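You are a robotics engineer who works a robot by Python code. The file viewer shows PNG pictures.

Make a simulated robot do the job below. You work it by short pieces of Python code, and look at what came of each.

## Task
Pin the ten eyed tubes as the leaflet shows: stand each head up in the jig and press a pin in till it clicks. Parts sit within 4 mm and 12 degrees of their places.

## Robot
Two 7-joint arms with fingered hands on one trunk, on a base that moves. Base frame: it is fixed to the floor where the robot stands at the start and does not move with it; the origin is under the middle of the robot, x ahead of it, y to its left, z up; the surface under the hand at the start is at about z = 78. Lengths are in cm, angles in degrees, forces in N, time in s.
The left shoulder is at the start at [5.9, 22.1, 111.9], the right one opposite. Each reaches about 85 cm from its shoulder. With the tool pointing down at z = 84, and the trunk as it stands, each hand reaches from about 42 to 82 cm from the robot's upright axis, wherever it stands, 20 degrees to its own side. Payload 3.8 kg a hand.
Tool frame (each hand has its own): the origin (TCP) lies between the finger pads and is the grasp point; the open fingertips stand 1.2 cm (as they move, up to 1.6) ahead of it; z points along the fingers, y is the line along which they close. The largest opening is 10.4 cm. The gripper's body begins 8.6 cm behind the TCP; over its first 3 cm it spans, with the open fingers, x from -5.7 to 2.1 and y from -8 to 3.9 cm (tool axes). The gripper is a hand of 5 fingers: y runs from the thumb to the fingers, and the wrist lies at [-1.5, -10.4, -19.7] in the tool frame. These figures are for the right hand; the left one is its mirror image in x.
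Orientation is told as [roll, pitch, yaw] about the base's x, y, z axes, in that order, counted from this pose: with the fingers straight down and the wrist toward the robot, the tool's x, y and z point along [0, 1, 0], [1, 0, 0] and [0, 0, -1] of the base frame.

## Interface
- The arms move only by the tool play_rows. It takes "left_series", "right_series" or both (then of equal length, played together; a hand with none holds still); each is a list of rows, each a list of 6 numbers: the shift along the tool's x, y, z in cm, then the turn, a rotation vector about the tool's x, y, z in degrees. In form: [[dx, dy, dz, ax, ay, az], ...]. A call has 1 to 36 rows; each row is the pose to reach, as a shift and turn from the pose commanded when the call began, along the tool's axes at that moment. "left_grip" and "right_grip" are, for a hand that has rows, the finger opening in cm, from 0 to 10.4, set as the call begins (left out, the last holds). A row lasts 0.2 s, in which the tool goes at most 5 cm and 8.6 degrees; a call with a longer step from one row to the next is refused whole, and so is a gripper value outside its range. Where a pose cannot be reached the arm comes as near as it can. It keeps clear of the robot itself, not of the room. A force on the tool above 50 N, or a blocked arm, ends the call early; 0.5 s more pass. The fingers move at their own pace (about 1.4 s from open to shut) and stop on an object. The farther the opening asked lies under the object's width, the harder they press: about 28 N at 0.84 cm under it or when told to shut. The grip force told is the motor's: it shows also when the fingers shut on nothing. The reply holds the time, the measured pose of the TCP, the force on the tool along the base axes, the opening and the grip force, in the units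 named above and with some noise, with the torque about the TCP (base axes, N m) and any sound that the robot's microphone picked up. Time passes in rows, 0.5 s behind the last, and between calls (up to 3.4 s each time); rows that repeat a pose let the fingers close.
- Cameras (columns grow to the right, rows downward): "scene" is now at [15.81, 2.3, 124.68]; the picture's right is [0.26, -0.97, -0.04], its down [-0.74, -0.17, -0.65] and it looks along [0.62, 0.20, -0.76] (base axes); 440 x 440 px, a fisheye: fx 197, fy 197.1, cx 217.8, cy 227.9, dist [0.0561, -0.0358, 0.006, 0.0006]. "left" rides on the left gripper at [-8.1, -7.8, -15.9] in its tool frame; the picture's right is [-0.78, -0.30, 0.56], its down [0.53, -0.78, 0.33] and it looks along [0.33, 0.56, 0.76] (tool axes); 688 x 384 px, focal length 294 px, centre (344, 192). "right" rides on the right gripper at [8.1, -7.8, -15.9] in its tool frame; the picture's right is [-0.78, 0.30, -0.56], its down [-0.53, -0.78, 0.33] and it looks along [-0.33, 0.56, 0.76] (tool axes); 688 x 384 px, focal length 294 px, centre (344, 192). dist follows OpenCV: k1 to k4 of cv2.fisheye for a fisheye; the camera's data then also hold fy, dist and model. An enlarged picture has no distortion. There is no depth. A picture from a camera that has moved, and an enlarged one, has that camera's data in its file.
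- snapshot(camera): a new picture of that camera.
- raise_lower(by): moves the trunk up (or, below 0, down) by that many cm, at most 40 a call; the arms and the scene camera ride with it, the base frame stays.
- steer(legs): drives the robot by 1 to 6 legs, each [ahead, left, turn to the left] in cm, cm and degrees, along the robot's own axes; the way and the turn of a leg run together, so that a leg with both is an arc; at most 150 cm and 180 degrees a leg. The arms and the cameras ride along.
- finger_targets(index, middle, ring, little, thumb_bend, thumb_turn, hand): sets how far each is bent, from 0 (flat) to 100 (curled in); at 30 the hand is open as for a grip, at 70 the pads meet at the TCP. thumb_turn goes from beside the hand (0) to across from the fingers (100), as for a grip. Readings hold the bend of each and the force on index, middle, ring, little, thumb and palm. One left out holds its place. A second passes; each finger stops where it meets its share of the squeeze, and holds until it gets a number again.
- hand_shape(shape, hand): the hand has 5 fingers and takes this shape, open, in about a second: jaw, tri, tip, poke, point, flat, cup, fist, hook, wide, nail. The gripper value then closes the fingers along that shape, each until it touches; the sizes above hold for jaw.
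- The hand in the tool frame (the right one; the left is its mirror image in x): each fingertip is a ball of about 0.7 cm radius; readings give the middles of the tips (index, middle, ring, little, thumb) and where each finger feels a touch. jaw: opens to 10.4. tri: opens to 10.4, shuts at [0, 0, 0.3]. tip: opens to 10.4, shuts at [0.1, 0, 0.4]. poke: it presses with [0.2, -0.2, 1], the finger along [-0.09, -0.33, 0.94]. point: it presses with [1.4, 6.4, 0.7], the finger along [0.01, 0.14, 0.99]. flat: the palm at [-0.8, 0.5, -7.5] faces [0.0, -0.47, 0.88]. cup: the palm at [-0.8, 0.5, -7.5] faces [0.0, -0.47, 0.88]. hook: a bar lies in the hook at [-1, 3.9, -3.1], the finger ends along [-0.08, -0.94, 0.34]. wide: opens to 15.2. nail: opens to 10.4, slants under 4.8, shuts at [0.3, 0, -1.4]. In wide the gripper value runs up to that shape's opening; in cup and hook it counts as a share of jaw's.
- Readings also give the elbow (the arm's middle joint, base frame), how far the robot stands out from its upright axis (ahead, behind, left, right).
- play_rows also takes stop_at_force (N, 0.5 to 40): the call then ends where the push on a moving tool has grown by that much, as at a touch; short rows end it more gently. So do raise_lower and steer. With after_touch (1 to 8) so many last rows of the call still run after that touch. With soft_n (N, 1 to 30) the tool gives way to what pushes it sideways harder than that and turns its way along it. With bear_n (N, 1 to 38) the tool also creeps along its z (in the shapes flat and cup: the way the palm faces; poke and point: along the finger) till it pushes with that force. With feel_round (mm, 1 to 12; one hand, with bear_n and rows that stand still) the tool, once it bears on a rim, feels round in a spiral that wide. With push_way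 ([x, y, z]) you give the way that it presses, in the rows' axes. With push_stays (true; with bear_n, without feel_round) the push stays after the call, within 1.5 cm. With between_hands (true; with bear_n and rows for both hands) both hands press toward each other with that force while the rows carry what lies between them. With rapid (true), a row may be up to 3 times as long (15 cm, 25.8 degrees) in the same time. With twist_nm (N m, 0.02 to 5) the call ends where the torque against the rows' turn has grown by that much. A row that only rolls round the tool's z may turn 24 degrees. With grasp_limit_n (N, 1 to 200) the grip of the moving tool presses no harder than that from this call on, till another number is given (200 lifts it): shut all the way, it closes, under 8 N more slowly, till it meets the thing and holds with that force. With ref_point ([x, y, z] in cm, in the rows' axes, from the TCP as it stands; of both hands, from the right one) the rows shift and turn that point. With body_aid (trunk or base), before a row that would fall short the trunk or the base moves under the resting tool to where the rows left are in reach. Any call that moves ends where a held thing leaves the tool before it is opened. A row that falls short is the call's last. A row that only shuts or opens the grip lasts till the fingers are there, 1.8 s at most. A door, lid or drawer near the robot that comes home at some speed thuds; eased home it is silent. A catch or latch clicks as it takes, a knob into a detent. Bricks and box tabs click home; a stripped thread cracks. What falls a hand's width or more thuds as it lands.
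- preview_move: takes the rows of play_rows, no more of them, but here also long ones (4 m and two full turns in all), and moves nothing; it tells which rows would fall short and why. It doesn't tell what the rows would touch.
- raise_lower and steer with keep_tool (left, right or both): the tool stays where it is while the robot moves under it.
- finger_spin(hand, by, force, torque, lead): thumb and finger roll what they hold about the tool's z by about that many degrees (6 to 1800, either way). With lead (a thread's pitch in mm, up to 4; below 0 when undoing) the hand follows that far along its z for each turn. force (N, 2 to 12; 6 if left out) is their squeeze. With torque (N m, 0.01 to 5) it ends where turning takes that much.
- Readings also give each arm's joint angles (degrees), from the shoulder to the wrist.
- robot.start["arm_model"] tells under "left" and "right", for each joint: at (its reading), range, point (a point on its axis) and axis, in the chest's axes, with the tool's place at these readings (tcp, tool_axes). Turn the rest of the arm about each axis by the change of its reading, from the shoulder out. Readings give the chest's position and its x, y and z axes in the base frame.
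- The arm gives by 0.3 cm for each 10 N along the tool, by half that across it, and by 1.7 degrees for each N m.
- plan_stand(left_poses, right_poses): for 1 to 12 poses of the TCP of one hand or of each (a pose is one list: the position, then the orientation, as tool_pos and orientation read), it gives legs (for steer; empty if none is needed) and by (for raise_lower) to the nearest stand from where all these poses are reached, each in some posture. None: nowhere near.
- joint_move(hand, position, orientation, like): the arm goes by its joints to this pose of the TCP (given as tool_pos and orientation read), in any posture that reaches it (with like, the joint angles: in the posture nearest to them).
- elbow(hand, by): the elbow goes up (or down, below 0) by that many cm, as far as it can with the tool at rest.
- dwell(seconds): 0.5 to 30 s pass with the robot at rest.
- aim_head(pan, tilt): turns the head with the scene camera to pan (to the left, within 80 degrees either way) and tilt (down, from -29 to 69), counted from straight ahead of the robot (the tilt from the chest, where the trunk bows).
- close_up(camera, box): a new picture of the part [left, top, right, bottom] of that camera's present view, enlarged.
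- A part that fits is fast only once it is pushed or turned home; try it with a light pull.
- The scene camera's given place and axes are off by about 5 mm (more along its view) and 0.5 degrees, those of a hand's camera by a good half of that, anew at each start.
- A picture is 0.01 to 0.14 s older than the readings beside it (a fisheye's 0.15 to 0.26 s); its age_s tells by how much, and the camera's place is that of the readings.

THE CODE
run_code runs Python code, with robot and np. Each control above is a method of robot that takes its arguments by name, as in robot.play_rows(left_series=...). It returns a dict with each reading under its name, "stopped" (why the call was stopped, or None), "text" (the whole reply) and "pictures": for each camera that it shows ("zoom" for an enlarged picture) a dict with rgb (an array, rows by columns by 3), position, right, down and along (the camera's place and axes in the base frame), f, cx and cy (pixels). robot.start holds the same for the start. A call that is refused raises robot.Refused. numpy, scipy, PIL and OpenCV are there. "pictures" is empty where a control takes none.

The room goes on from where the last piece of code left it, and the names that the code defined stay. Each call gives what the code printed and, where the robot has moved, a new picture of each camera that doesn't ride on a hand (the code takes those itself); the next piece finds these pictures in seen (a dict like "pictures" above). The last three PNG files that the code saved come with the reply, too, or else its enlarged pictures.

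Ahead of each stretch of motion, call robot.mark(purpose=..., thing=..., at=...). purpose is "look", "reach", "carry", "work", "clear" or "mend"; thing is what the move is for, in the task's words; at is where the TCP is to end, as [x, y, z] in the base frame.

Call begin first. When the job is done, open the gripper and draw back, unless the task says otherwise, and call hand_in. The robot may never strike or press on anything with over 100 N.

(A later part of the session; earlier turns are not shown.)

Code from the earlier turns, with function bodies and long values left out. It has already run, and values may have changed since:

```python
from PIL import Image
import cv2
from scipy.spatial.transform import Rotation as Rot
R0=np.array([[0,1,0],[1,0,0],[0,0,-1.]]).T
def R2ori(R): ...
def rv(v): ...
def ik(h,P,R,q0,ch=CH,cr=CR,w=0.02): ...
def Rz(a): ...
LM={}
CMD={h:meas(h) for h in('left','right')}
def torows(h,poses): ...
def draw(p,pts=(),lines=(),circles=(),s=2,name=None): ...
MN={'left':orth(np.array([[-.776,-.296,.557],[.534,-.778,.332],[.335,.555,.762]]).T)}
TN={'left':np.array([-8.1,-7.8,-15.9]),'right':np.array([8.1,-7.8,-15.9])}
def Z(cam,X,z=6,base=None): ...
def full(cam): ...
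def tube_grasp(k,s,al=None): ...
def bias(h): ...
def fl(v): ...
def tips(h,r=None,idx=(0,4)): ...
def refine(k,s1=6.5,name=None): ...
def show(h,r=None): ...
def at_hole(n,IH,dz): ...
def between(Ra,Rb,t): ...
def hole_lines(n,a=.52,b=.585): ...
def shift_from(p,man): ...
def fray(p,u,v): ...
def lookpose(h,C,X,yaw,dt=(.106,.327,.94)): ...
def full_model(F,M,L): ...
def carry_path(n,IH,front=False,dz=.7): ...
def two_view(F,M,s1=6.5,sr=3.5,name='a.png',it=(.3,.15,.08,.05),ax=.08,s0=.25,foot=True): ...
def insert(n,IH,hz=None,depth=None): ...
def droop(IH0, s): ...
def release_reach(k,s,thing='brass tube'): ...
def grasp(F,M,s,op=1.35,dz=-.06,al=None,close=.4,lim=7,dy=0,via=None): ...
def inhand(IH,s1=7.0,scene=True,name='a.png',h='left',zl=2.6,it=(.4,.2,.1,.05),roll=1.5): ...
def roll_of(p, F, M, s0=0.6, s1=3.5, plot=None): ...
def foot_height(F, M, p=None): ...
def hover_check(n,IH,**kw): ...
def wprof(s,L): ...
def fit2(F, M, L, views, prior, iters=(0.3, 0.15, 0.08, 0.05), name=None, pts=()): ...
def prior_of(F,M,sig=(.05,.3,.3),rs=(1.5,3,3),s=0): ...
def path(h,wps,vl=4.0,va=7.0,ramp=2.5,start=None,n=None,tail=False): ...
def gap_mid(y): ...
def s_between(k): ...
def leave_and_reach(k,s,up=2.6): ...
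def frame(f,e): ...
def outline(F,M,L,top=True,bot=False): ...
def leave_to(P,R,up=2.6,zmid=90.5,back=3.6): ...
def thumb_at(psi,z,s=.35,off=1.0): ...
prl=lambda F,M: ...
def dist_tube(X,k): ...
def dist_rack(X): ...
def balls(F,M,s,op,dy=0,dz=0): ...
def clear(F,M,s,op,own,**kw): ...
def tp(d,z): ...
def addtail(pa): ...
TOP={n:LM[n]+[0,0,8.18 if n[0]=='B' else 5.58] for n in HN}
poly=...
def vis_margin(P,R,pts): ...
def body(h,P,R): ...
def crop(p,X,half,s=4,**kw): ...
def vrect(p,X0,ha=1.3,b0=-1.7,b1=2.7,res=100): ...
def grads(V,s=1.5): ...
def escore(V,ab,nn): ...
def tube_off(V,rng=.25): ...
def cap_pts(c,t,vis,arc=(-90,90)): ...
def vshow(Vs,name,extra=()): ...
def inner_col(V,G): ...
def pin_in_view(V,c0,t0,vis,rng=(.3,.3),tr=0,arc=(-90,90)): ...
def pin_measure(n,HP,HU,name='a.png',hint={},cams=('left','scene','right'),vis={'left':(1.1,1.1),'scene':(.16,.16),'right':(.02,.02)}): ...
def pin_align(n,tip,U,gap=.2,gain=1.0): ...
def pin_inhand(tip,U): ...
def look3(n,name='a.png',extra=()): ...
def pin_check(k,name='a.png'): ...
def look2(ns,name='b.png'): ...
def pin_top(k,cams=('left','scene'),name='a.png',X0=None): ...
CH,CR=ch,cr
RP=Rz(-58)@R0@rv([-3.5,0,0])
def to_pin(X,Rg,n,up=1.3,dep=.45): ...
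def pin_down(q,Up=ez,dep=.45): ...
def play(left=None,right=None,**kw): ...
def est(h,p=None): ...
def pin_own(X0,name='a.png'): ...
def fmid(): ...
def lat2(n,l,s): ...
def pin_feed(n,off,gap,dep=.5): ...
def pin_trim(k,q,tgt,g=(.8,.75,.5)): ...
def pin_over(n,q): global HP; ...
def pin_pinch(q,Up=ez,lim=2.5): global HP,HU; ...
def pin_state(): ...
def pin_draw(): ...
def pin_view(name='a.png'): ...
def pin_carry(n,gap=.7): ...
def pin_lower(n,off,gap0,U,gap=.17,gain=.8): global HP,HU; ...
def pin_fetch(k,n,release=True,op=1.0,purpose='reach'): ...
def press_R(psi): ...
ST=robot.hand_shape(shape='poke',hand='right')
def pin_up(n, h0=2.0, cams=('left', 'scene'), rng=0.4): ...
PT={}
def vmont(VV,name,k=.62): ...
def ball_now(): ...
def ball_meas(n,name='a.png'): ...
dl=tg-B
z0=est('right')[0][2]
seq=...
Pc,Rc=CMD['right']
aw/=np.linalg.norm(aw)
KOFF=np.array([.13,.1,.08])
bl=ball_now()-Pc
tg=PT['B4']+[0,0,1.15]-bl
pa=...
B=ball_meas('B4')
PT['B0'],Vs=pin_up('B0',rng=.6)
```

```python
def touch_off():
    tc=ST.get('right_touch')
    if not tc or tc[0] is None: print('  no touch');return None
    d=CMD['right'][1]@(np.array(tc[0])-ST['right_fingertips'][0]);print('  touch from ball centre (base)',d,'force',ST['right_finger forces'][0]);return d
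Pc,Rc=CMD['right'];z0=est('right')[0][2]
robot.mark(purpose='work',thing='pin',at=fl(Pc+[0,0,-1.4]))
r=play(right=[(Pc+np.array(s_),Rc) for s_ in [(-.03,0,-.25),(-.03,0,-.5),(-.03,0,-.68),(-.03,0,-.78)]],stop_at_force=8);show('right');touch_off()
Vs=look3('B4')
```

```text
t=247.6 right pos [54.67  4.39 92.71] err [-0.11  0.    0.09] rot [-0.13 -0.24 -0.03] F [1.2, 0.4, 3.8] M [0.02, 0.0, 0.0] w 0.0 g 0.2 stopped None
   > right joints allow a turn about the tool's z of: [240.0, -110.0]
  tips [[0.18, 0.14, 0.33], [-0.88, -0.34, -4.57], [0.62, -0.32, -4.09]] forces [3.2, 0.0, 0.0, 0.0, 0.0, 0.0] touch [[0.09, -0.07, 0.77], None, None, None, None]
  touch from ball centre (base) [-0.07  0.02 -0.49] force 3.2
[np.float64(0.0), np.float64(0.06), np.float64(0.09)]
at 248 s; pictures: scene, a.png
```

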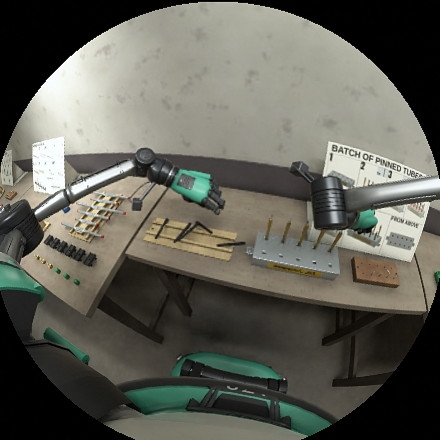

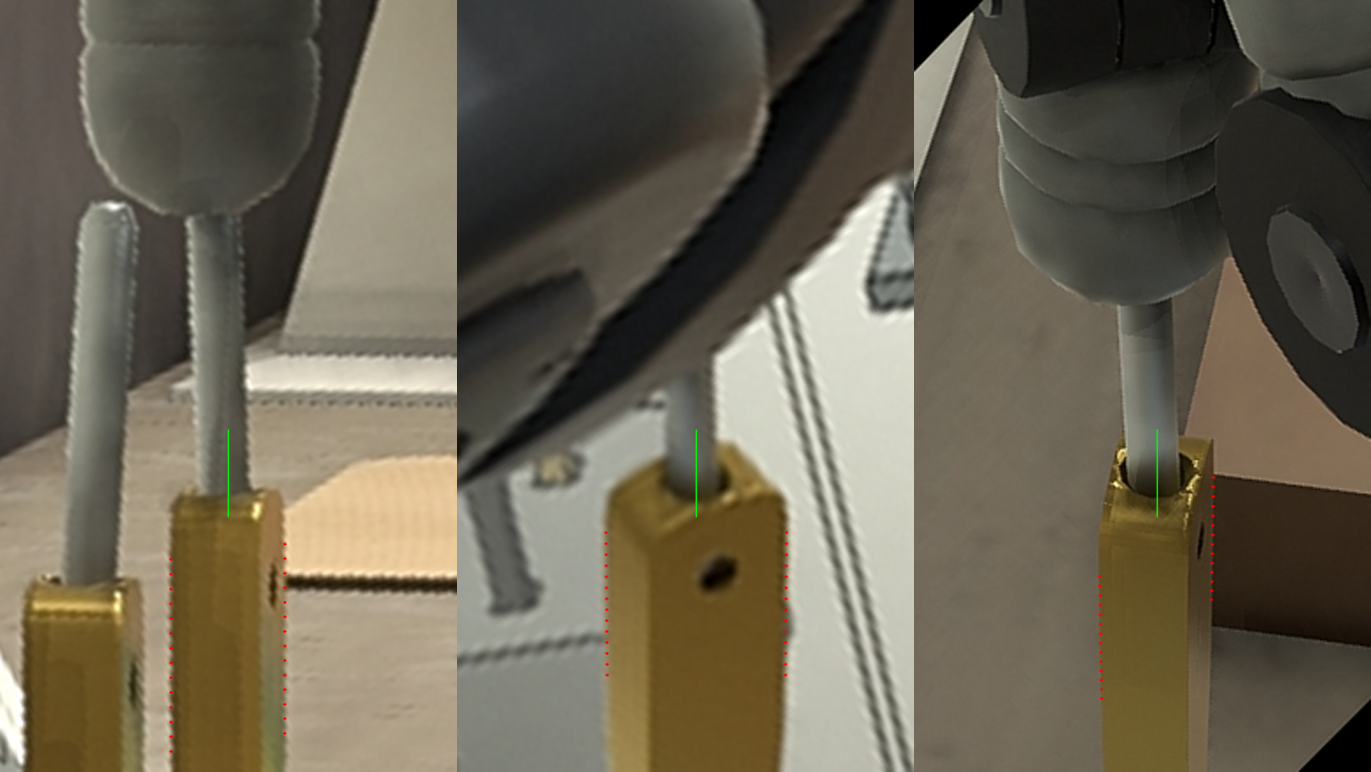

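```python
Pc,Rc=CMD['right']
r=play(right=[(Pc+np.array([0,0,-z]),Rc) for z in (.2,.4,.6,.8,.95)],stop_at_force=14);show('right');touch_off()
print('went',z0-est('right')[0][2]);Vs=look3('B4')
```

```text
t=248.9 right pos [54.74  4.55 91.64] err [-0.04  0.16 -0.03] rot [-0.15 -0.02  0.01] F [0.6, -0.9, 0.9] M [-0.01, 0.01, 0.0] w 0.0 g 0.1 stopped None
   > right joints allow a turn about the tool's z of: [240.0, -110.0]
  tips [[0.25, -0.02, 0.28], [-0.88, -0.34, -4.57], [0.62, -0.32, -4.09]] forces [0.9, 0.0, 0.1, 0.0, 0.0, 0.1] touch [[-0.07, -0.45, 0.12], None, None, None, None]
  touch from ball centre (base) [-0.53  0.18 -0.02] force 0.9
went 1.7048966080926107
[np.float64(0.24), np.float64(-0.12), np.float64(0.2)]
at 249 s; pictures: scene, a.png
```

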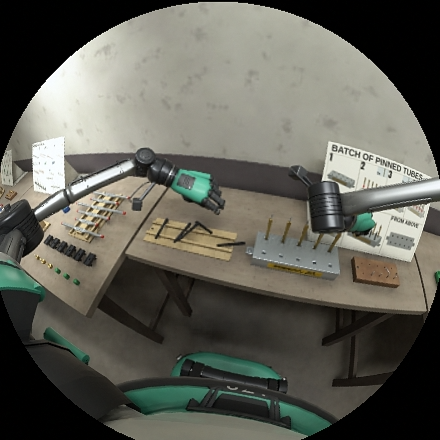

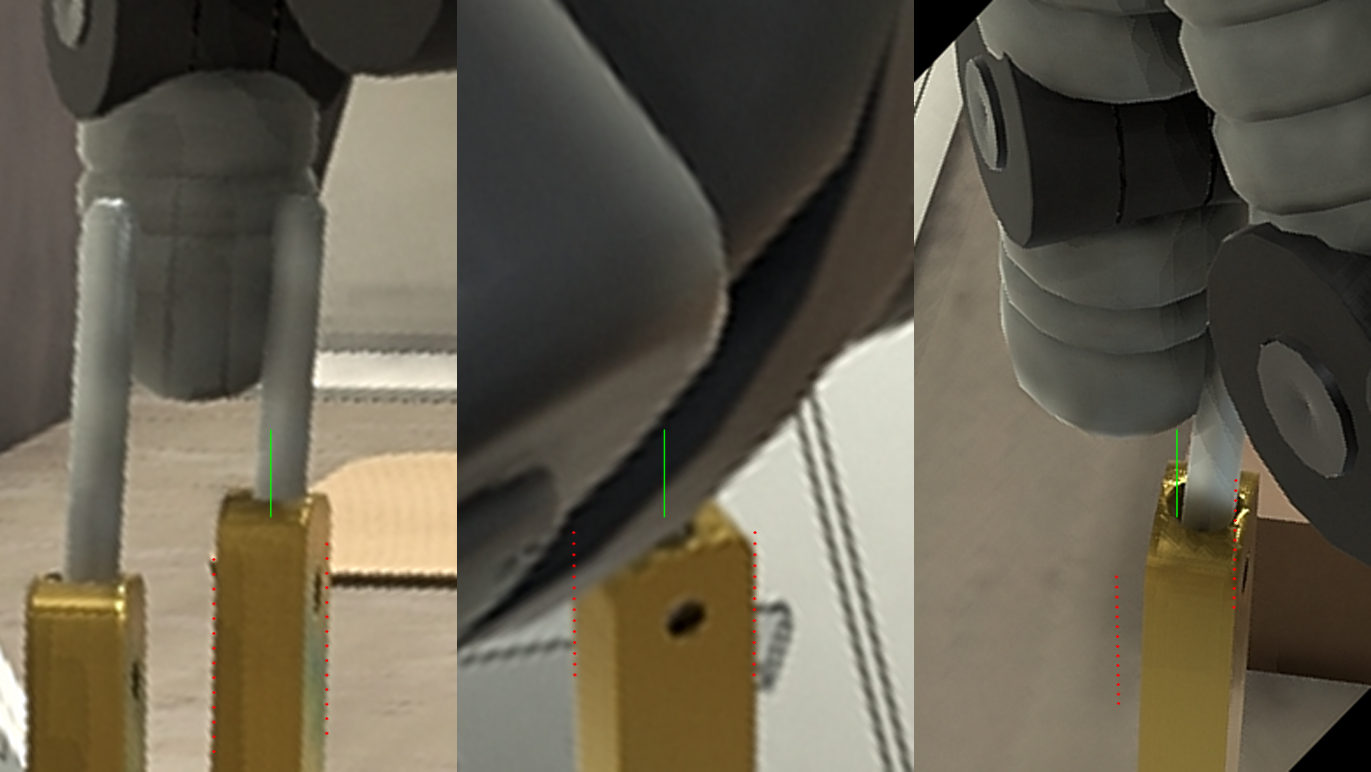

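```python
def palm_R(psi,pitch=0,roll=0):
    # fingers along yaw psi, palm down; pitch lifts the fingers, roll lifts the left edge
    return Rz(psi)@rv([roll,0,0])@rv([0,-28.1-pitch,0])@R0
PALM=np.array([-.8,.5,-7.5]);Rr=palm_R(0);print(Rr@[0,-.47,.88],Rr@[0,.88,.47],Rr[:,0])
for h,pss in(('right',(-45,0,30,60,90)),('left',(0,-45,-70,-90))):
    pm=PALM*([-1,1,1] if h=='left' else 1)
    for ps in pss:
        Rr=palm_R(ps);o=[]
        for n in ('B0','B4','F0','F4'):
            q_,e,mar,el=ik(h,TOP[n]+[0,0,1.2]-Rr@pm,Rr,ST[h+'_joint angles'],CH,CR);o.append((round(float(e),1),round(mar)))
        Pq=TOP['B2']+[0,0,8]-Rr@pm
        pv=robot.preview_move(**{h+'_series':torows(h,[(Pq+[-4,0,4],between(CMD[h][1],Rr,.5)),(Pq,Rr),(TOP['B0']+[0,0,1]-Rr@pm,Rr),(TOP['B4']+[0,0,1]-Rr@pm,Rr)])})['text'].split('\n')[0] if h=='right' else ''
        print(h,ps,o,q_.round(),el.round(),pv[:150])
```

```text
[-0.  0. -1.] [ 1.  0. -0.] [0. 1. 0.]
right -45 [(0.0, 12), (0.0, 11), (0.0, 10), (0.0, 5)] [ 117.   20. -142.  121. -134.  100.  -26.] [ 38.  -7. 119.] every row is in reach
right 0 [(0.0, 5), (3.7, 0), (0.0, 5), (5.3, 0)] [ 126.   37. -147.  132. -164.   73.  -53.] [ 34. -15. 121.] right hand would fall short: row 4 (row 4: joint 3, 5 at its end (1 is at the shoulder); short by 9.1 cm and 0.0 degrees; another posture of the arm r
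right 30 [(1.8, 0), (0.0, 13), (5.2, 0), (0.0, 8)] [   1.   62.  -20.  129. -156.   25. -150.] [ 12. -24.  98.] right hand would fall short: row 2, 3, 4 (row 2: joint 5 at its end (1 is at the shoulder); short by 2.3 cm and 16.0 degrees; another posture of the a
right 60 [(0.0, 27), (0.0, 3), (0.0, 18), (0.0, 5)] [ 117.   71. -142.  115. -159.  -16. -130.] [ 22. -26. 114.] every row is in reach
right 90 [(0.0, 9), (0.6, 0), (0.0, 9), (2.1, 0)] [ 115.   52. -147.   93. -164.  -52. -130.] [ 30. -21. 115.] right hand would fall short: row 1, 4 (row 1: joint 4 at its end (1 is at the shoulder); short by 3.1 cm and 16.0 degrees; another posture of the arm 
left 0 [(0.0, 15), (0.0, 7), (0.0, 22), (0.0, 8)] [  34.  -15.  -66.   84.  137.   80. -113.] [23. 35. 88.] 
left -45 [(0.0, 1), (2.8, 0), (0.0, 0), (3.8, 0)] [ 123.  -16. -147.   97.  164.   43.  -17.] [ 37.  36. 121.] 
left -70 [(0.0, 42), (0.0, 22), (0.0, 33), (0.0, 19)] [ 107.    4. -128.   93.  144.   18.  -40.] [ 40.  45. 114.] 
left -90 [(0.0, 49), (0.0, 28), (0.0, 45), (0.0, 33)] [ 57.  10. -67.  82.  88. -41. -47.] [33. 48. 94.]
at 249 s; pictures: scene
```

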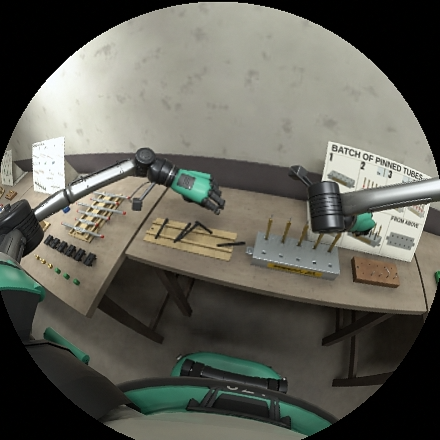

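```python
polyR=poly.copy();polyR[:,0]=688-polyR[:,0]
def vis_marginR(P,R,pts):
    C=P+R@TN['right'];Mc=R@MN['right'];c=(np.array(pts)-C)@Mc
    if (c[:,2]<3).any(): return -999
    uv=c[:,:2]/c[:,2:]*294+[344,192]
    m=np.minimum(np.minimum(uv[:,0],688-uv[:,0]),np.minimum(uv[:,1],384-uv[:,1])).min()
    return min(m,min(-cv2.pointPolygonTest(polyR,(float(a),float(b)),True) for a,b in uv))
def dbox(B,lo,hi): return np.linalg.norm(np.maximum(np.maximum(np.array(lo)-B,B-np.array(hi)),0),axis=1).min()
pts=[TOP[n]+[0,0,2.5] for n in ('B0','B4')]+[LM['F0'],LM['F4'],LM['F0']+[0,0,9],LM['F4']+[0,0,9]]
rng=np.random.default_rng(1);best=[]
for i in range(150000):
    R=rv(rng.normal(size=3)*38)@palm_R(40);C=np.array([rng.uniform(30,50),rng.uniform(-34,-8),rng.uniform(87,93)])
    P=C-R@TN['right'];B=body('right',P,R)
    if dbox(B,[41,-60,0],[90,60,82])<4.5 or dbox(B,[43,-12,89],[58,45,102])<5.5 or dbox(B,[28,0,76],[52,35,92])<7 or B[:,0].max()>57: continue
    m=vis_marginR(P,R,pts)
    if m<12: continue
    a=np.degrees(Rot.from_matrix(R@RP.T).magnitude())
    best.append((a*.12+np.linalg.norm(C-TOP['B2'])+.8*abs(C[2]-89.5)+.3*abs(C[0]-45),a,m,C,P,R))
best.sort(key=lambda t:t[0]);print(len(best))
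for t in best[:14]:
    q_,e,mar,el=ik('right',t[4],t[5],ST['right_joint angles'],CH,CR)
    pv=robot.preview_move(right_series=torows('right',[(CMD['right'][0]+[0,-8,4],CMD['right'][1]),(t[4],t[5])]))['text'].split('\n')[0][:40]
    print(np.round(t[:3],1),t[3],t[4],R2ori(t[5]),round(e,2),round(mar),el.round(),pv)
```

```text
494
[ 60.5 115.7  22.8] [ 36.47 -25.3   90.48] [ 54.24 -17.67  88.16] [ -4.26 -55.14  51.84] 0.0 10 [ 14. -28. 110.] right hand would fall short: row 2 (row 
[ 61.7 117.6  14.8] [ 37.   -26.92  90.44] [ 54.93 -19.42  89.23] [-10.97 -56.67  57.07] 0.0 11 [ 15. -28. 109.] right hand would fall short: row 2 (row 
[ 62.2 121.5  46. ] [ 36.6  -27.1   89.82] [ 53.55 -17.72  87.74] [ -6.9  -55.09  59.89] 0.0 7 [ 16. -27. 109.] right hand would fall short: row 2 (row 
[ 62.4 117.2  16.3] [ 36.71 -27.9   89.07] [ 54.59 -20.18  88.81] [ -1.87 -62.61  49.59] 0.0 17 [ 16. -27. 108.] right hand would fall short: row 2 (row 
[ 63.  124.2  26.4] [ 37.17 -26.06  92.06] [ 54.81 -17.81  92.42] [-26.88 -55.    72.82] 0.0 8 [ 14. -28. 110.] right hand would fall short: row 2 (row 
[ 63.1 107.2  13.9] [ 36.67 -27.26  92.89] [ 53.77 -18.45  89.82] [ 60.2  -51.91  -3.3 ] 0.0 25 [ 16. -27. 108.] right hand would fall short: row 2 (row 
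[ 63.1 134.5  15.2] [ 39.91 -28.18  90.63] [ 55.65 -17.62  95.11] [-38.93 -67.86  93.14] 0.0 15 [ 19. -27. 108.] right hand would fall short: row 2 (row 
[ 63.5 135.4  30.4] [ 39.57 -28.37  90.42] [ 56.   -18.86  94.77] [-52.07 -54.22  97.43] 0.0 9 [ 16. -27. 109.] right hand would fall short: row 2 (row 
[ 63.6 112.6  34.1] [ 31.39 -24.84  88.59] [ 49.41 -17.46  88.37] [ 32.81 -65.63  16.93] 0.0 28 [ 13. -28. 109.] right hand would fall short: row 2 (row 
[ 63.7 115.5  58.8] [ 36.62 -27.93  91.66] [ 53.15 -17.78  89.9 ] [ 43.61 -60.13  16.29] 0.0 19 [ 17. -27. 107.] right hand would fall short: row 2 (row 
[ 63.9 112.   47.8] [ 31.54 -25.98  89.2 ] [ 49.6  -18.82  87.87] [ 15.62 -61.99  32.06] 0.0 24 [ 13. -28. 110.] right hand would fall short: row 2 (row 
[ 64.  129.1  21.1] [ 39.   -30.03  89.41] [ 55.78 -20.16  89.25] [-27.41 -52.37  78.64] 0.0 6 [ 18. -27. 109.] right hand would fall short: row 2 (row 
[ 64.1 129.6  26.1] [ 35.88 -27.79  89.44] [ 52.94 -18.4   89.48] [-32.77 -49.24  81.17] 0.0 3 [ 14. -28. 110.] right hand would fall short: row 2 (row 
[ 64.2 104.9  30.6] [ 30.82 -24.65  91.88] [ 48.77 -17.65  89.06] [ 49.36 -55.82   0.67] 0.0 35 [ 13. -28. 112.] right hand would fall short: row 2 (row
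at 249 s; pictures: scene
```

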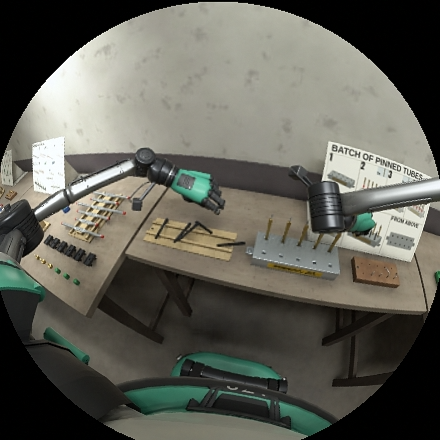

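```python
Pc,Rc=CMD['right'];aw=np.array([.53,-.18,0]);aw/=np.linalg.norm(aw)
RF=palm_R(-58)
Pf=TOP['B4']+[0,0,10.3]-RF@PALM+[.5,0,0]
pa=[(Pc+.3*aw+[0,0,.03],Rc),(Pc+.6*aw+[0,0,.35],Rc)]
pa+=path('right',[(Pc+.8*aw+[0,0,1.8],between(Rc,RF,.4)),(Pf,RF)],vl=2.2,va=5,start=pa[-1],tail=True)
print(Pf,len(pa),robot.preview_move(right_series=torows('right',pa))['text'])
```

```text
[57.78  2.29 93.69] 8 every row is in reach
right fingertips at the last pose, as now bent (base frame): [[57.9, 2.4, 93.4], [55.5, 4.1, 97.6], [53.8, 3.8, 98.3], [52.6, 3.5, 98.6], [57.0, 4.6, 97.1]]
at 249 s; pictures: scene
```

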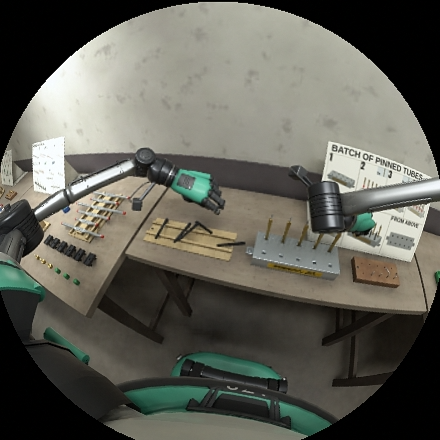

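```python
Pf=TOP['B4']+[0,-5,11]-RF@PALM
pa=[(Pc+.3*aw+[0,0,.03],Rc),(Pc+.6*aw+[0,0,.35],Rc)]
pa+=path('right',[(Pc+1.0*aw+[0,-.6,1.6],between(Rc,RF,.3)),(Pf,RF)],vl=3,va=5,start=pa[-1],tail=True)
robot.mark(purpose='mend',thing='pin',at=fl(Pf))
r=play(right=pa)
ST=robot.hand_shape(shape='flat',hand='right');print(ST['right_fingertips'],ST['right_bend'])
P,R=est('right');Xp_=P+R@PALM
G_,N_=np.array([0,.88,.47]),np.array([0,-.47,.88])
print([(round(float((np.array(t)-PALM)@G_),1),round(t[0]-PALM[0],1),round(float((np.array(t)-PALM)@N_),1)) for t in ST['right_fingertips']])
def hp(g,t,n=0):
    P,R=est('right');return P+R@(PALM+g*G_+n*N_+[t,0,0])
ln=[(hp(g,-5),hp(g,5)) for g in(-6,-3,0,3)]+[(hp(-6,t),hp(3,t)) for t in(-5,0,5)]
TT5=tips('right',idx=(0,1,2,3,4))
draw(Z('left',Xp_,3.2),lines=ln,circles=[(t,.7) for t in TT5],name='a.png')
draw(Z('scene',Xp_,4),lines=ln,circles=[(t,.7) for t in TT5],name='b.png')
draw(full('right'),lines=ln,circles=[(t,.7) for t in TT5],name='c.png')
```

```text
t=251.1 right pos [57.34 -2.62 94.43] err [0.06 0.09 0.04] rot [ 0.02 -0.4  -0.01] F [-0.4, 0.2, -0.1] M [0.01, 0.0, 0.01] w 0.0 g 0.2 stopped None
   > right joints allow a turn about the tool's z of: [240.0, -100.0]
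[[1.14, 9.5, -2.35], [-1.13, 10.29, -1.6], [-3.24, 8.86, -1.49], [-5.66, 6.83, -2.87], [4.4, 5.5, -4.56]] [1.0, 2.0, 8.0, 12.0, 34.0, 15.0]
[(10.3, np.float64(1.9), 0.3), (11.4, np.float64(-0.3), 0.6), (10.2, np.float64(-2.4), 1.4), (7.7, np.float64(-4.9), 1.1), (5.8, np.float64(5.2), 0.2)]
at 252 s; pictures: scene, a.png, b.png, c.png
```

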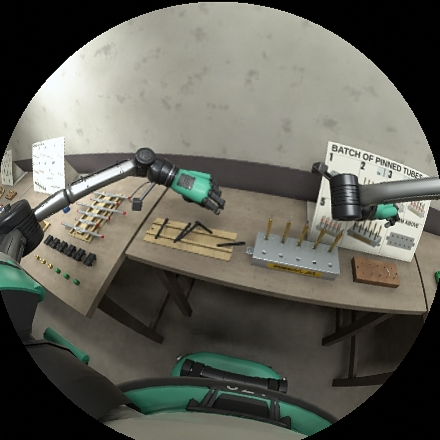

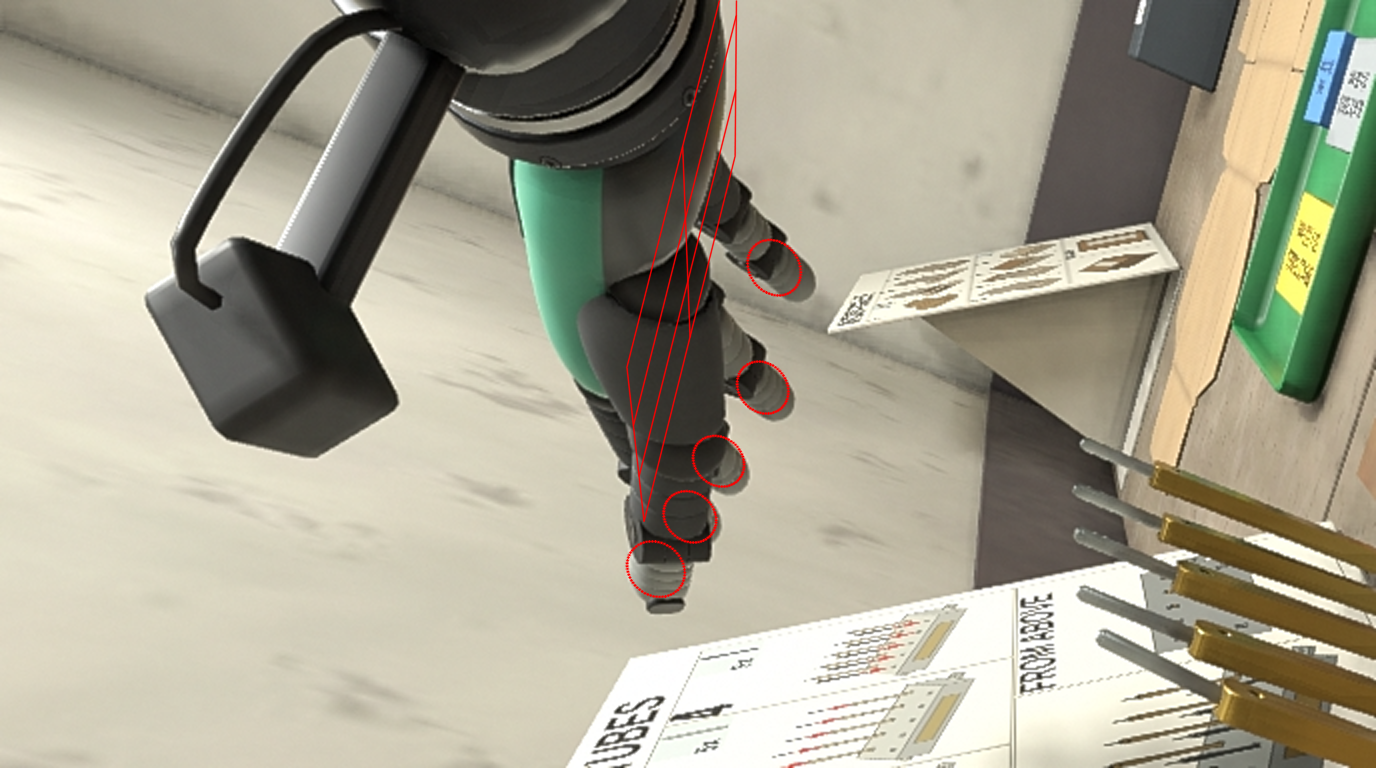

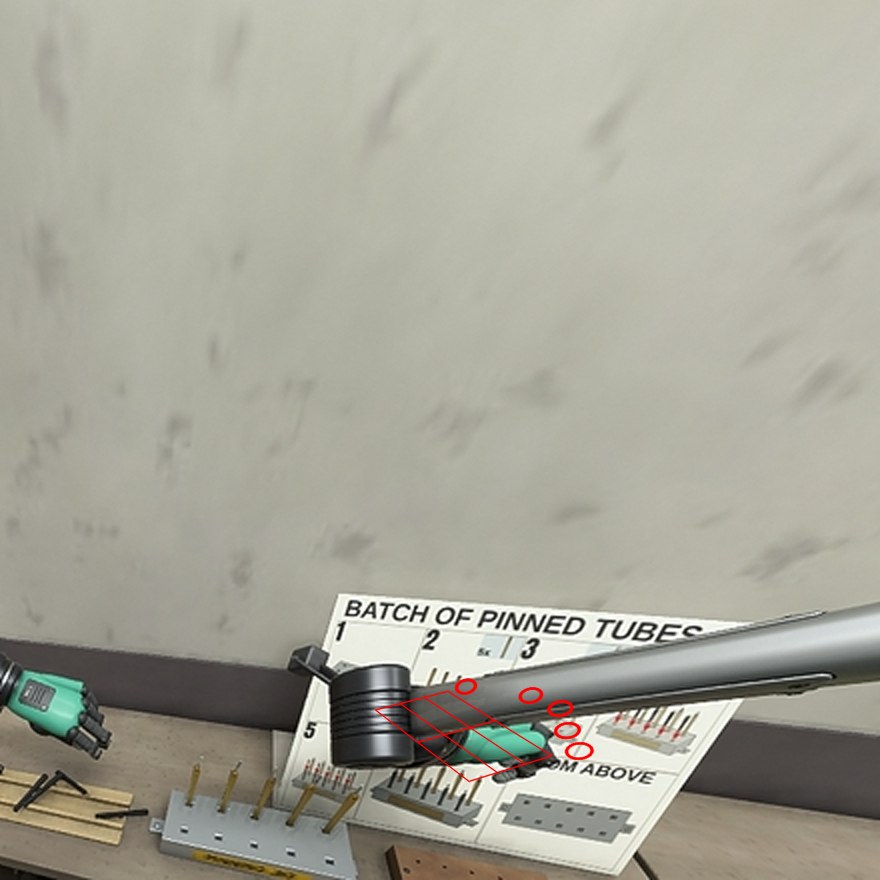

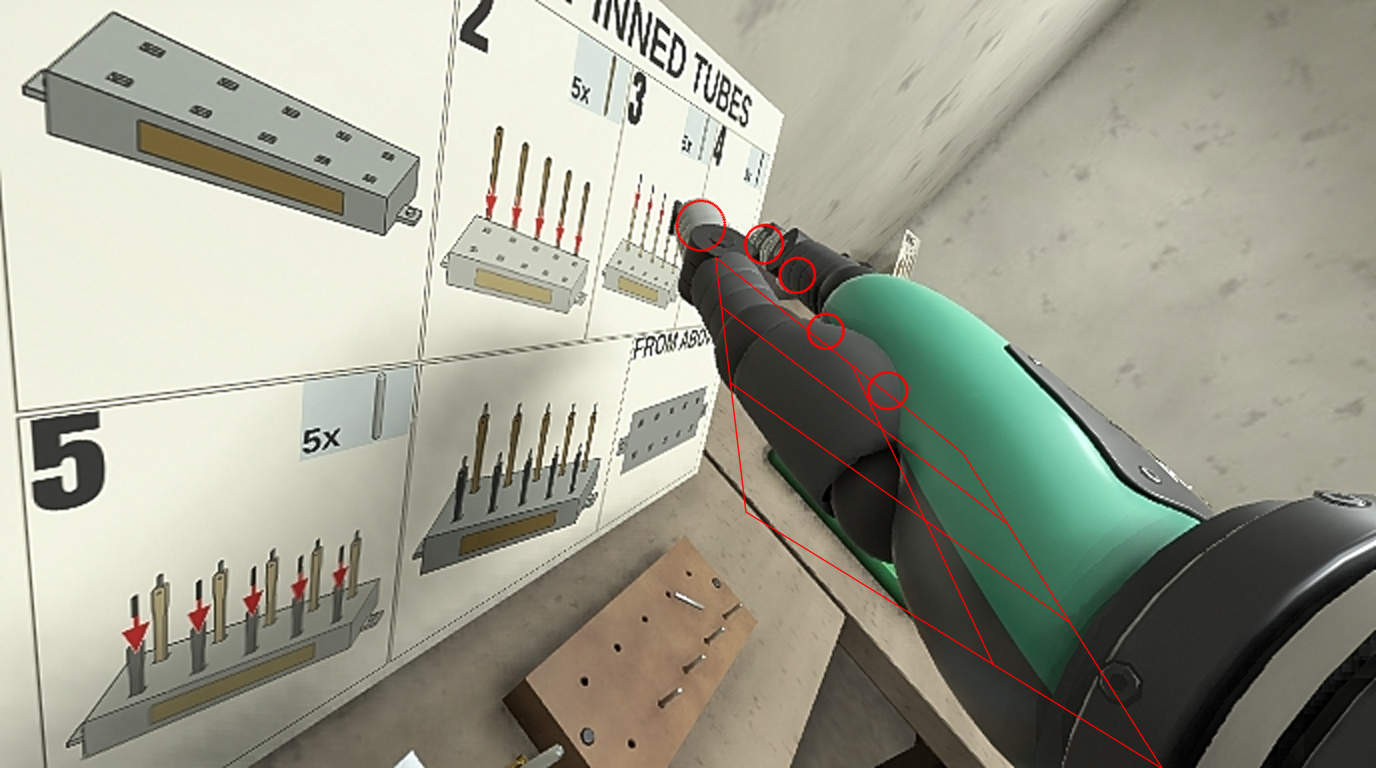

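```python
V=vrect(Z('left',Xp_,4.2),Xp_,ha=8,b0=-4,b1=4,res=85)
im=(255*(np.clip(V['im'],0,255)/255)**.6).astype(np.uint8).copy()
f=lambda X:tuple(np.round(V['px'](V['to'](X))).astype(int))
for g in (-9,-6,-3,0,3):
    for t in (-5,-2.5,0,2.5):
        cv2.circle(im,f(hp(g,t)),2,(255,0,0),-1);cv2.putText(im,f'{g},{t}',f(hp(g,t,.0)),0,.33,(255,255,0),1)
Image.fromarray(im).save('a.png');print(V['d'],V['a'])
```

```text
[ 0.13 -0.99  0.11] [-0.99 -0.13  0.  ]
at 252 s; pictures: a.png
```

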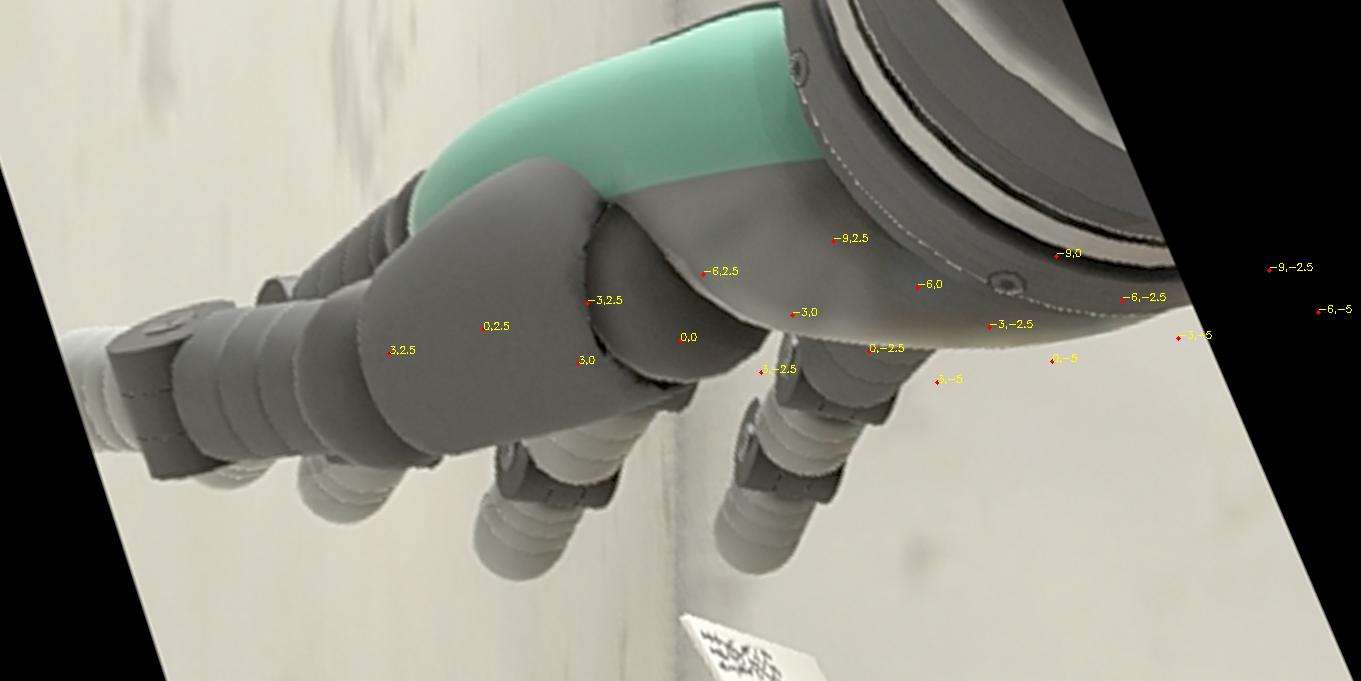

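```python
import inspect
for c in ('scene','left','right'):
    p=full(c);Image.fromarray(p['rgb']).resize((p['rgb'].shape[1]*2,p['rgb'].shape[0]*2),Image.LANCZOS).save(f'{c}.png')
print(ST['text'])
print(TOP);print(G_,N_)
```

```text
time: 252.0
left_tool_pos: [58.7, 38.98, 87.25]
left_orientation: [28.6, -13.0, -108.8]
left_ft_force: [1.0, 0.0, -0.5]
left_moment: [-0.01, 0.03, 0.01]
left_gripper_width: 1.88
left_grip_force: 0.1
left_shape: tri
left_bend: [64.0, 64.0, 95.0, 96.0, 63.0, 100.0]
left_finger forces: [0.0, 0.0, 0.1, 0.0, 0.0, 0.0]
left_fingertips: [[-0.89, 1.6, 0.3], [0.88, 1.37, 0.3], [2.55, -0.72, -5.43], [3.6, -0.87, -6.19], [0.02, -1.58, 0.25]]
left_joint angles: [77.1, 61.3, -77.1, 93.7, 131.7, -53.3, -104.9]
left_elbow: [26.24, 69.56, 106.57]
right_tool_pos: [57.33, -2.6, 94.43]
right_orientation: [0.4, -28.3, -58.2]
right_ft_force: [-0.7, 0.1, -0.1]
right_moment: [-0.04, 0.03, -0.03]
right_gripper_width: 0.0
right_grip_force: 0.1
right_shape: flat
right_bend: [1.0, 2.0, 8.0, 12.0, 34.0, 15.0]
right_finger forces: [0.0, 0.1, 0.1, 0.0, 0.1, 0.0]
right_fingertips: [[1.14, 9.5, -2.35], [-1.13, 10.29, -1.6], [-3.24, 8.86, -1.49], [-5.66, 6.83, -2.87], [4.4, 5.5, -4.56]]
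right_joint angles: [134.7, 30.1, -137.9, 117.5, -120.0, 100.4, -40.8]
right_elbow: [33.52, -11.76, 125.57]
trunk travel left (down, up): [-20.3, 25.4]
robot x, y, heading: [4.83, 23.08, 0.0]
stands out: [58.6, 36.2, 53.3, 42.3]
chest position: [6.8, 23.39, 112.9]
chest axes: [[0.9859, 0.0001, -0.1672], [-0.0001, 1.0, 0.0], [0.1672, 0.0, 0.9859]]
head pan, tilt: [15.0, 39.5]
{'B0': array([55.36, 22.89, 90.24]), 'B1': array([55.26, 18.29, 90.24]), 'B2': array([55.16, 13.69, 90.24]), 'B3': array([55.06,  9.08, 90.24]), 'B4': array([54.96,  4.48, 90.24]), 'F0': array([50.57, 22.99, 87.64]), 'F1': array([50.47, 18.39, 87.64]), 'F2': array([50.37, 13.79, 87.64]), 'F3': array([50.27,  9.19, 87.64]), 'F4': array([50.17,  4.59, 87.64])}
[0.   0.88 0.47] [ 0.   -0.47  0.88]
at 252 s; pictures: scene.png, left.png, right.png
```

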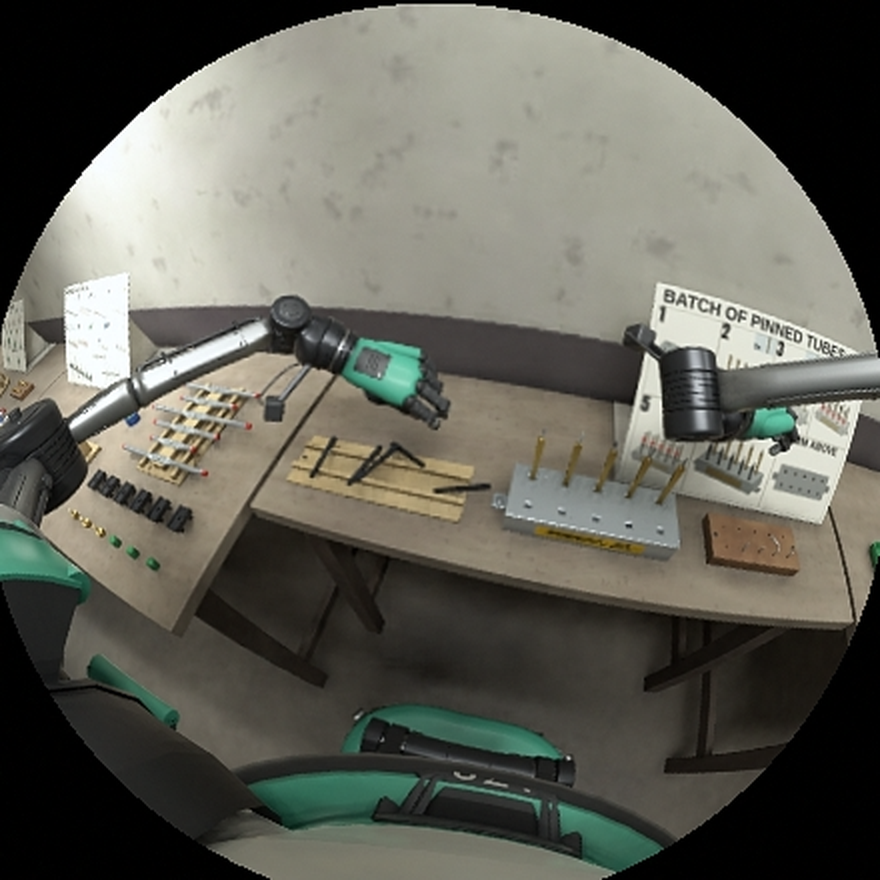

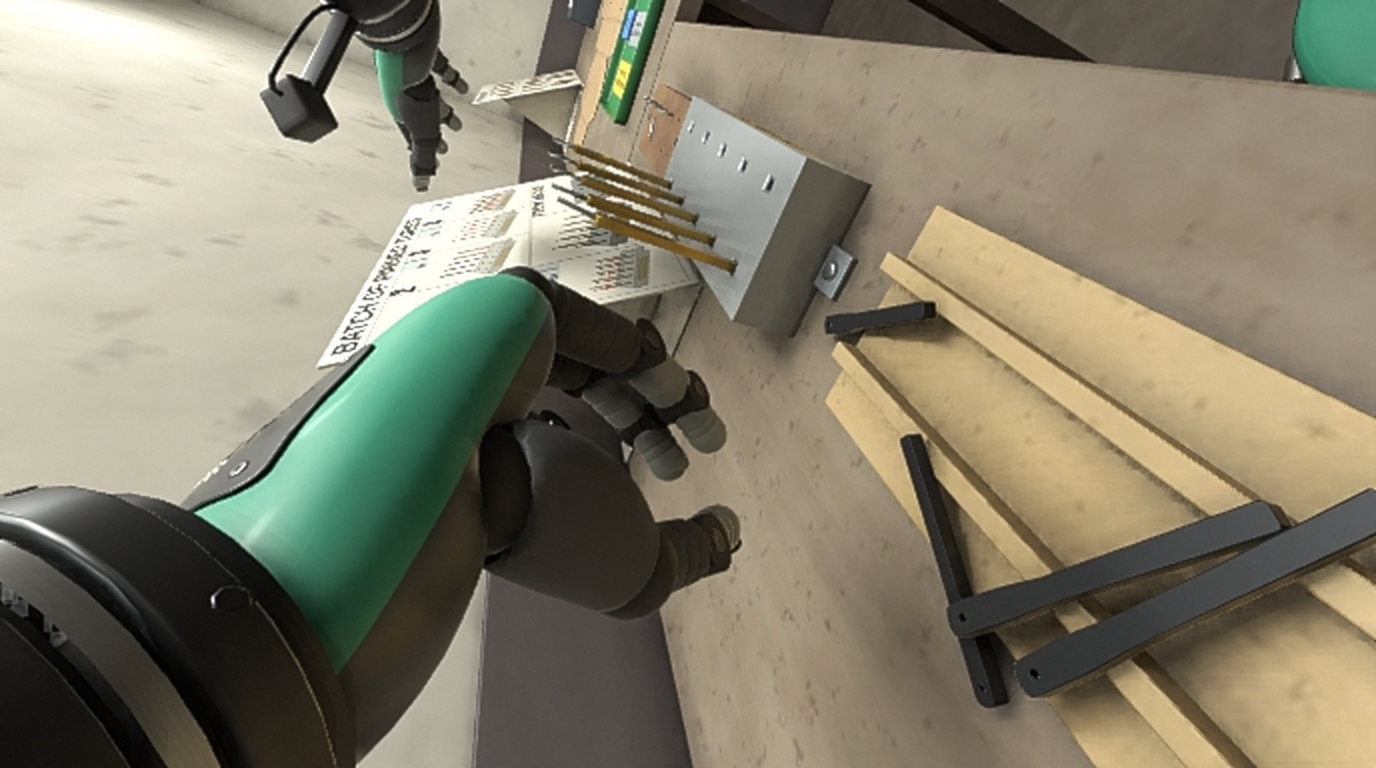

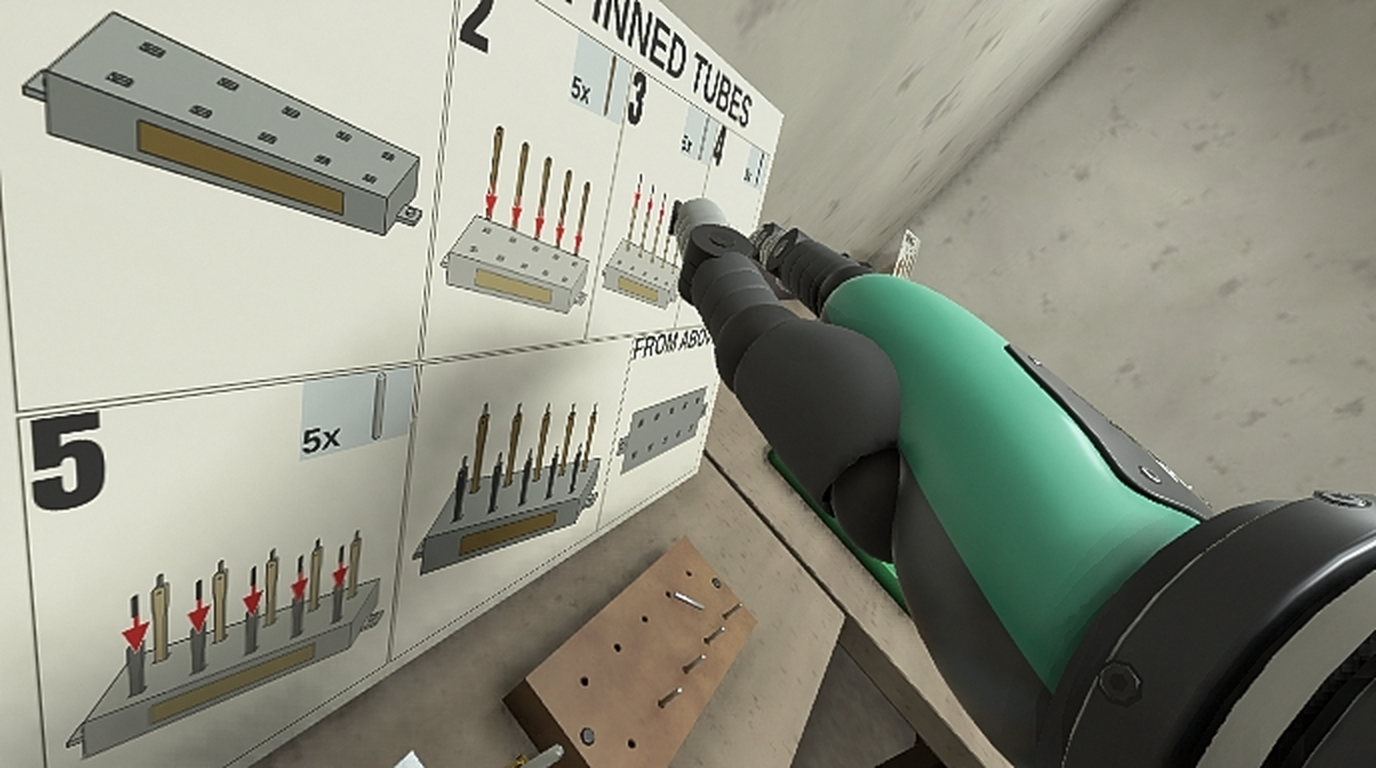

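```python
PT={}
allV=[]
for n in ['B0','B1','B2','B3','B4']:
    try:
        PT[n],Vs=pin_up(n);allV+=Vs
    except Exception as e: print(n,e)
look2(['B0','B1','B2','B3','B4'],'b.png')
print(CMD)
```

```text
B0 pin top - tube top [-0.3  -0.21  2.1 ] tube offs [0.24, -0.03]
  B1 pin top - tube top [-0.09 -0.2   2.16] tube offs [-0.01, 0.03]
  B2 pin top - tube top [-0.18  0.22  2.16] tube offs [0.01, -0.01]
  B3 pin top - tube top [-0.2   0.37  2.06] tube offs [-0.0, 0.03]
  B4 pin top - tube top [-0.1  -0.31  1.78] tube offs [0.24, 0.16]
{'left': (array([58.85, 39.02, 87.19]), array([[ 0.87, -0.31,  0.39],
       [-0.18, -0.92, -0.34],
       [ 0.46,  0.23, -0.86]])), 'right': (array([57.28, -2.71, 94.39]), array([[ 0.85,  0.47,  0.25],
       [ 0.53, -0.75, -0.4 ],
       [ 0.  ,  0.47, -0.88]]))}
at 252 s; pictures: b.png
```

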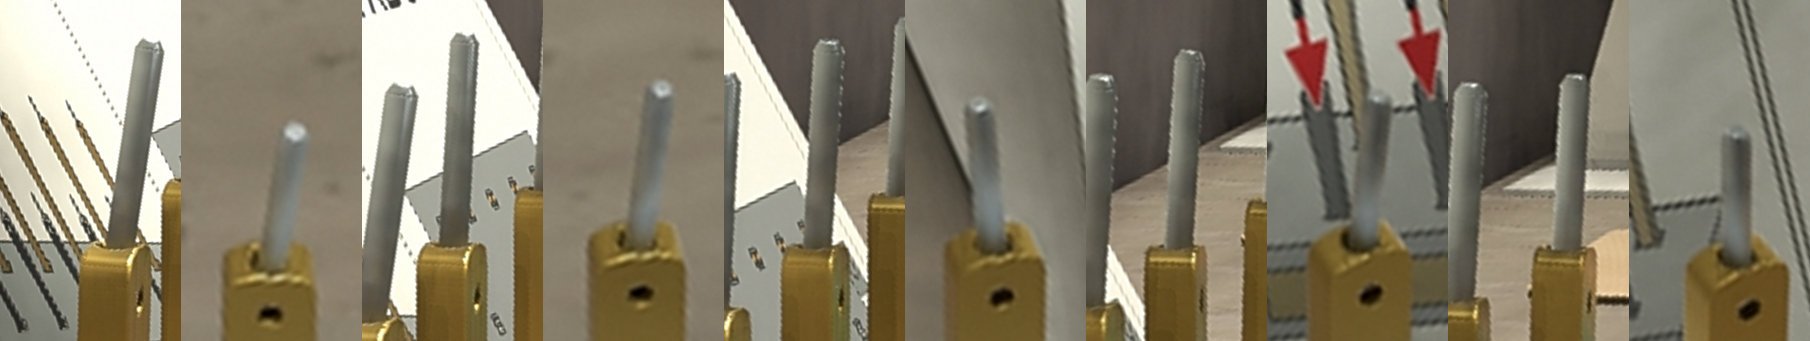

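```python
def palm_pose(X,psi,g,t,lean=(0,0),h='right'):
    # lean: where the palm's upward normal leans to (degrees toward +x, +y)
    R=rv([-lean[1],lean[0],0])@palm_R(psi);s=1 if h=='right' else -1
    c=(PALM+g*G_+[t,0,0])*[s,1,1]
    return np.array(X)-R@c,R
def pco(X,P,R,h='right'):
    s=1 if h=='right' else -1
    v=(R.T@(np.array(X)-P))*[s,1,1]-PALM;return np.array([v@G_,v[0],v@N_])
CH=np.array(ST['chest_position']) if 'chest_position' in ST else CH
print([k for k in ST.keys()])
q0=np.array(ST['right_joint angles']) if 'right_joint angles' in ST else None
print(q0,CH,CR)
```

```text
['stopped', 'text', 'time', 'left_tool_pos', 'left_orientation', 'left_ft_force', 'left_moment', 'left_gripper_width', 'left_grip_force', 'left_shape', 'left_bend', 'left_finger forces', 'left_fingertips', 'left_joint angles', 'left_elbow', 'right_tool_pos', 'right_orientation', 'right_ft_force', 'right_moment', 'right_gripper_width', 'right_grip_force', 'right_shape', 'right_bend', 'right_finger forces', 'right_fingertips', 'right_joint angles', 'right_elbow', 'trunk travel left (down, up)', 'robot x, y, heading', 'stands out', 'chest position', 'chest axes', 'head pan, tilt', 'pictures']
[ 134.7   30.1 -137.9  117.5 -120.   100.4  -40.8] [  6.89  23.37 113.14] [[ 0.99 -0.    0.17]
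 [ 0.    1.    0.  ]
 [-0.17  0.    0.99]]
at 252 s; pictures: none, as the robot has not moved
```

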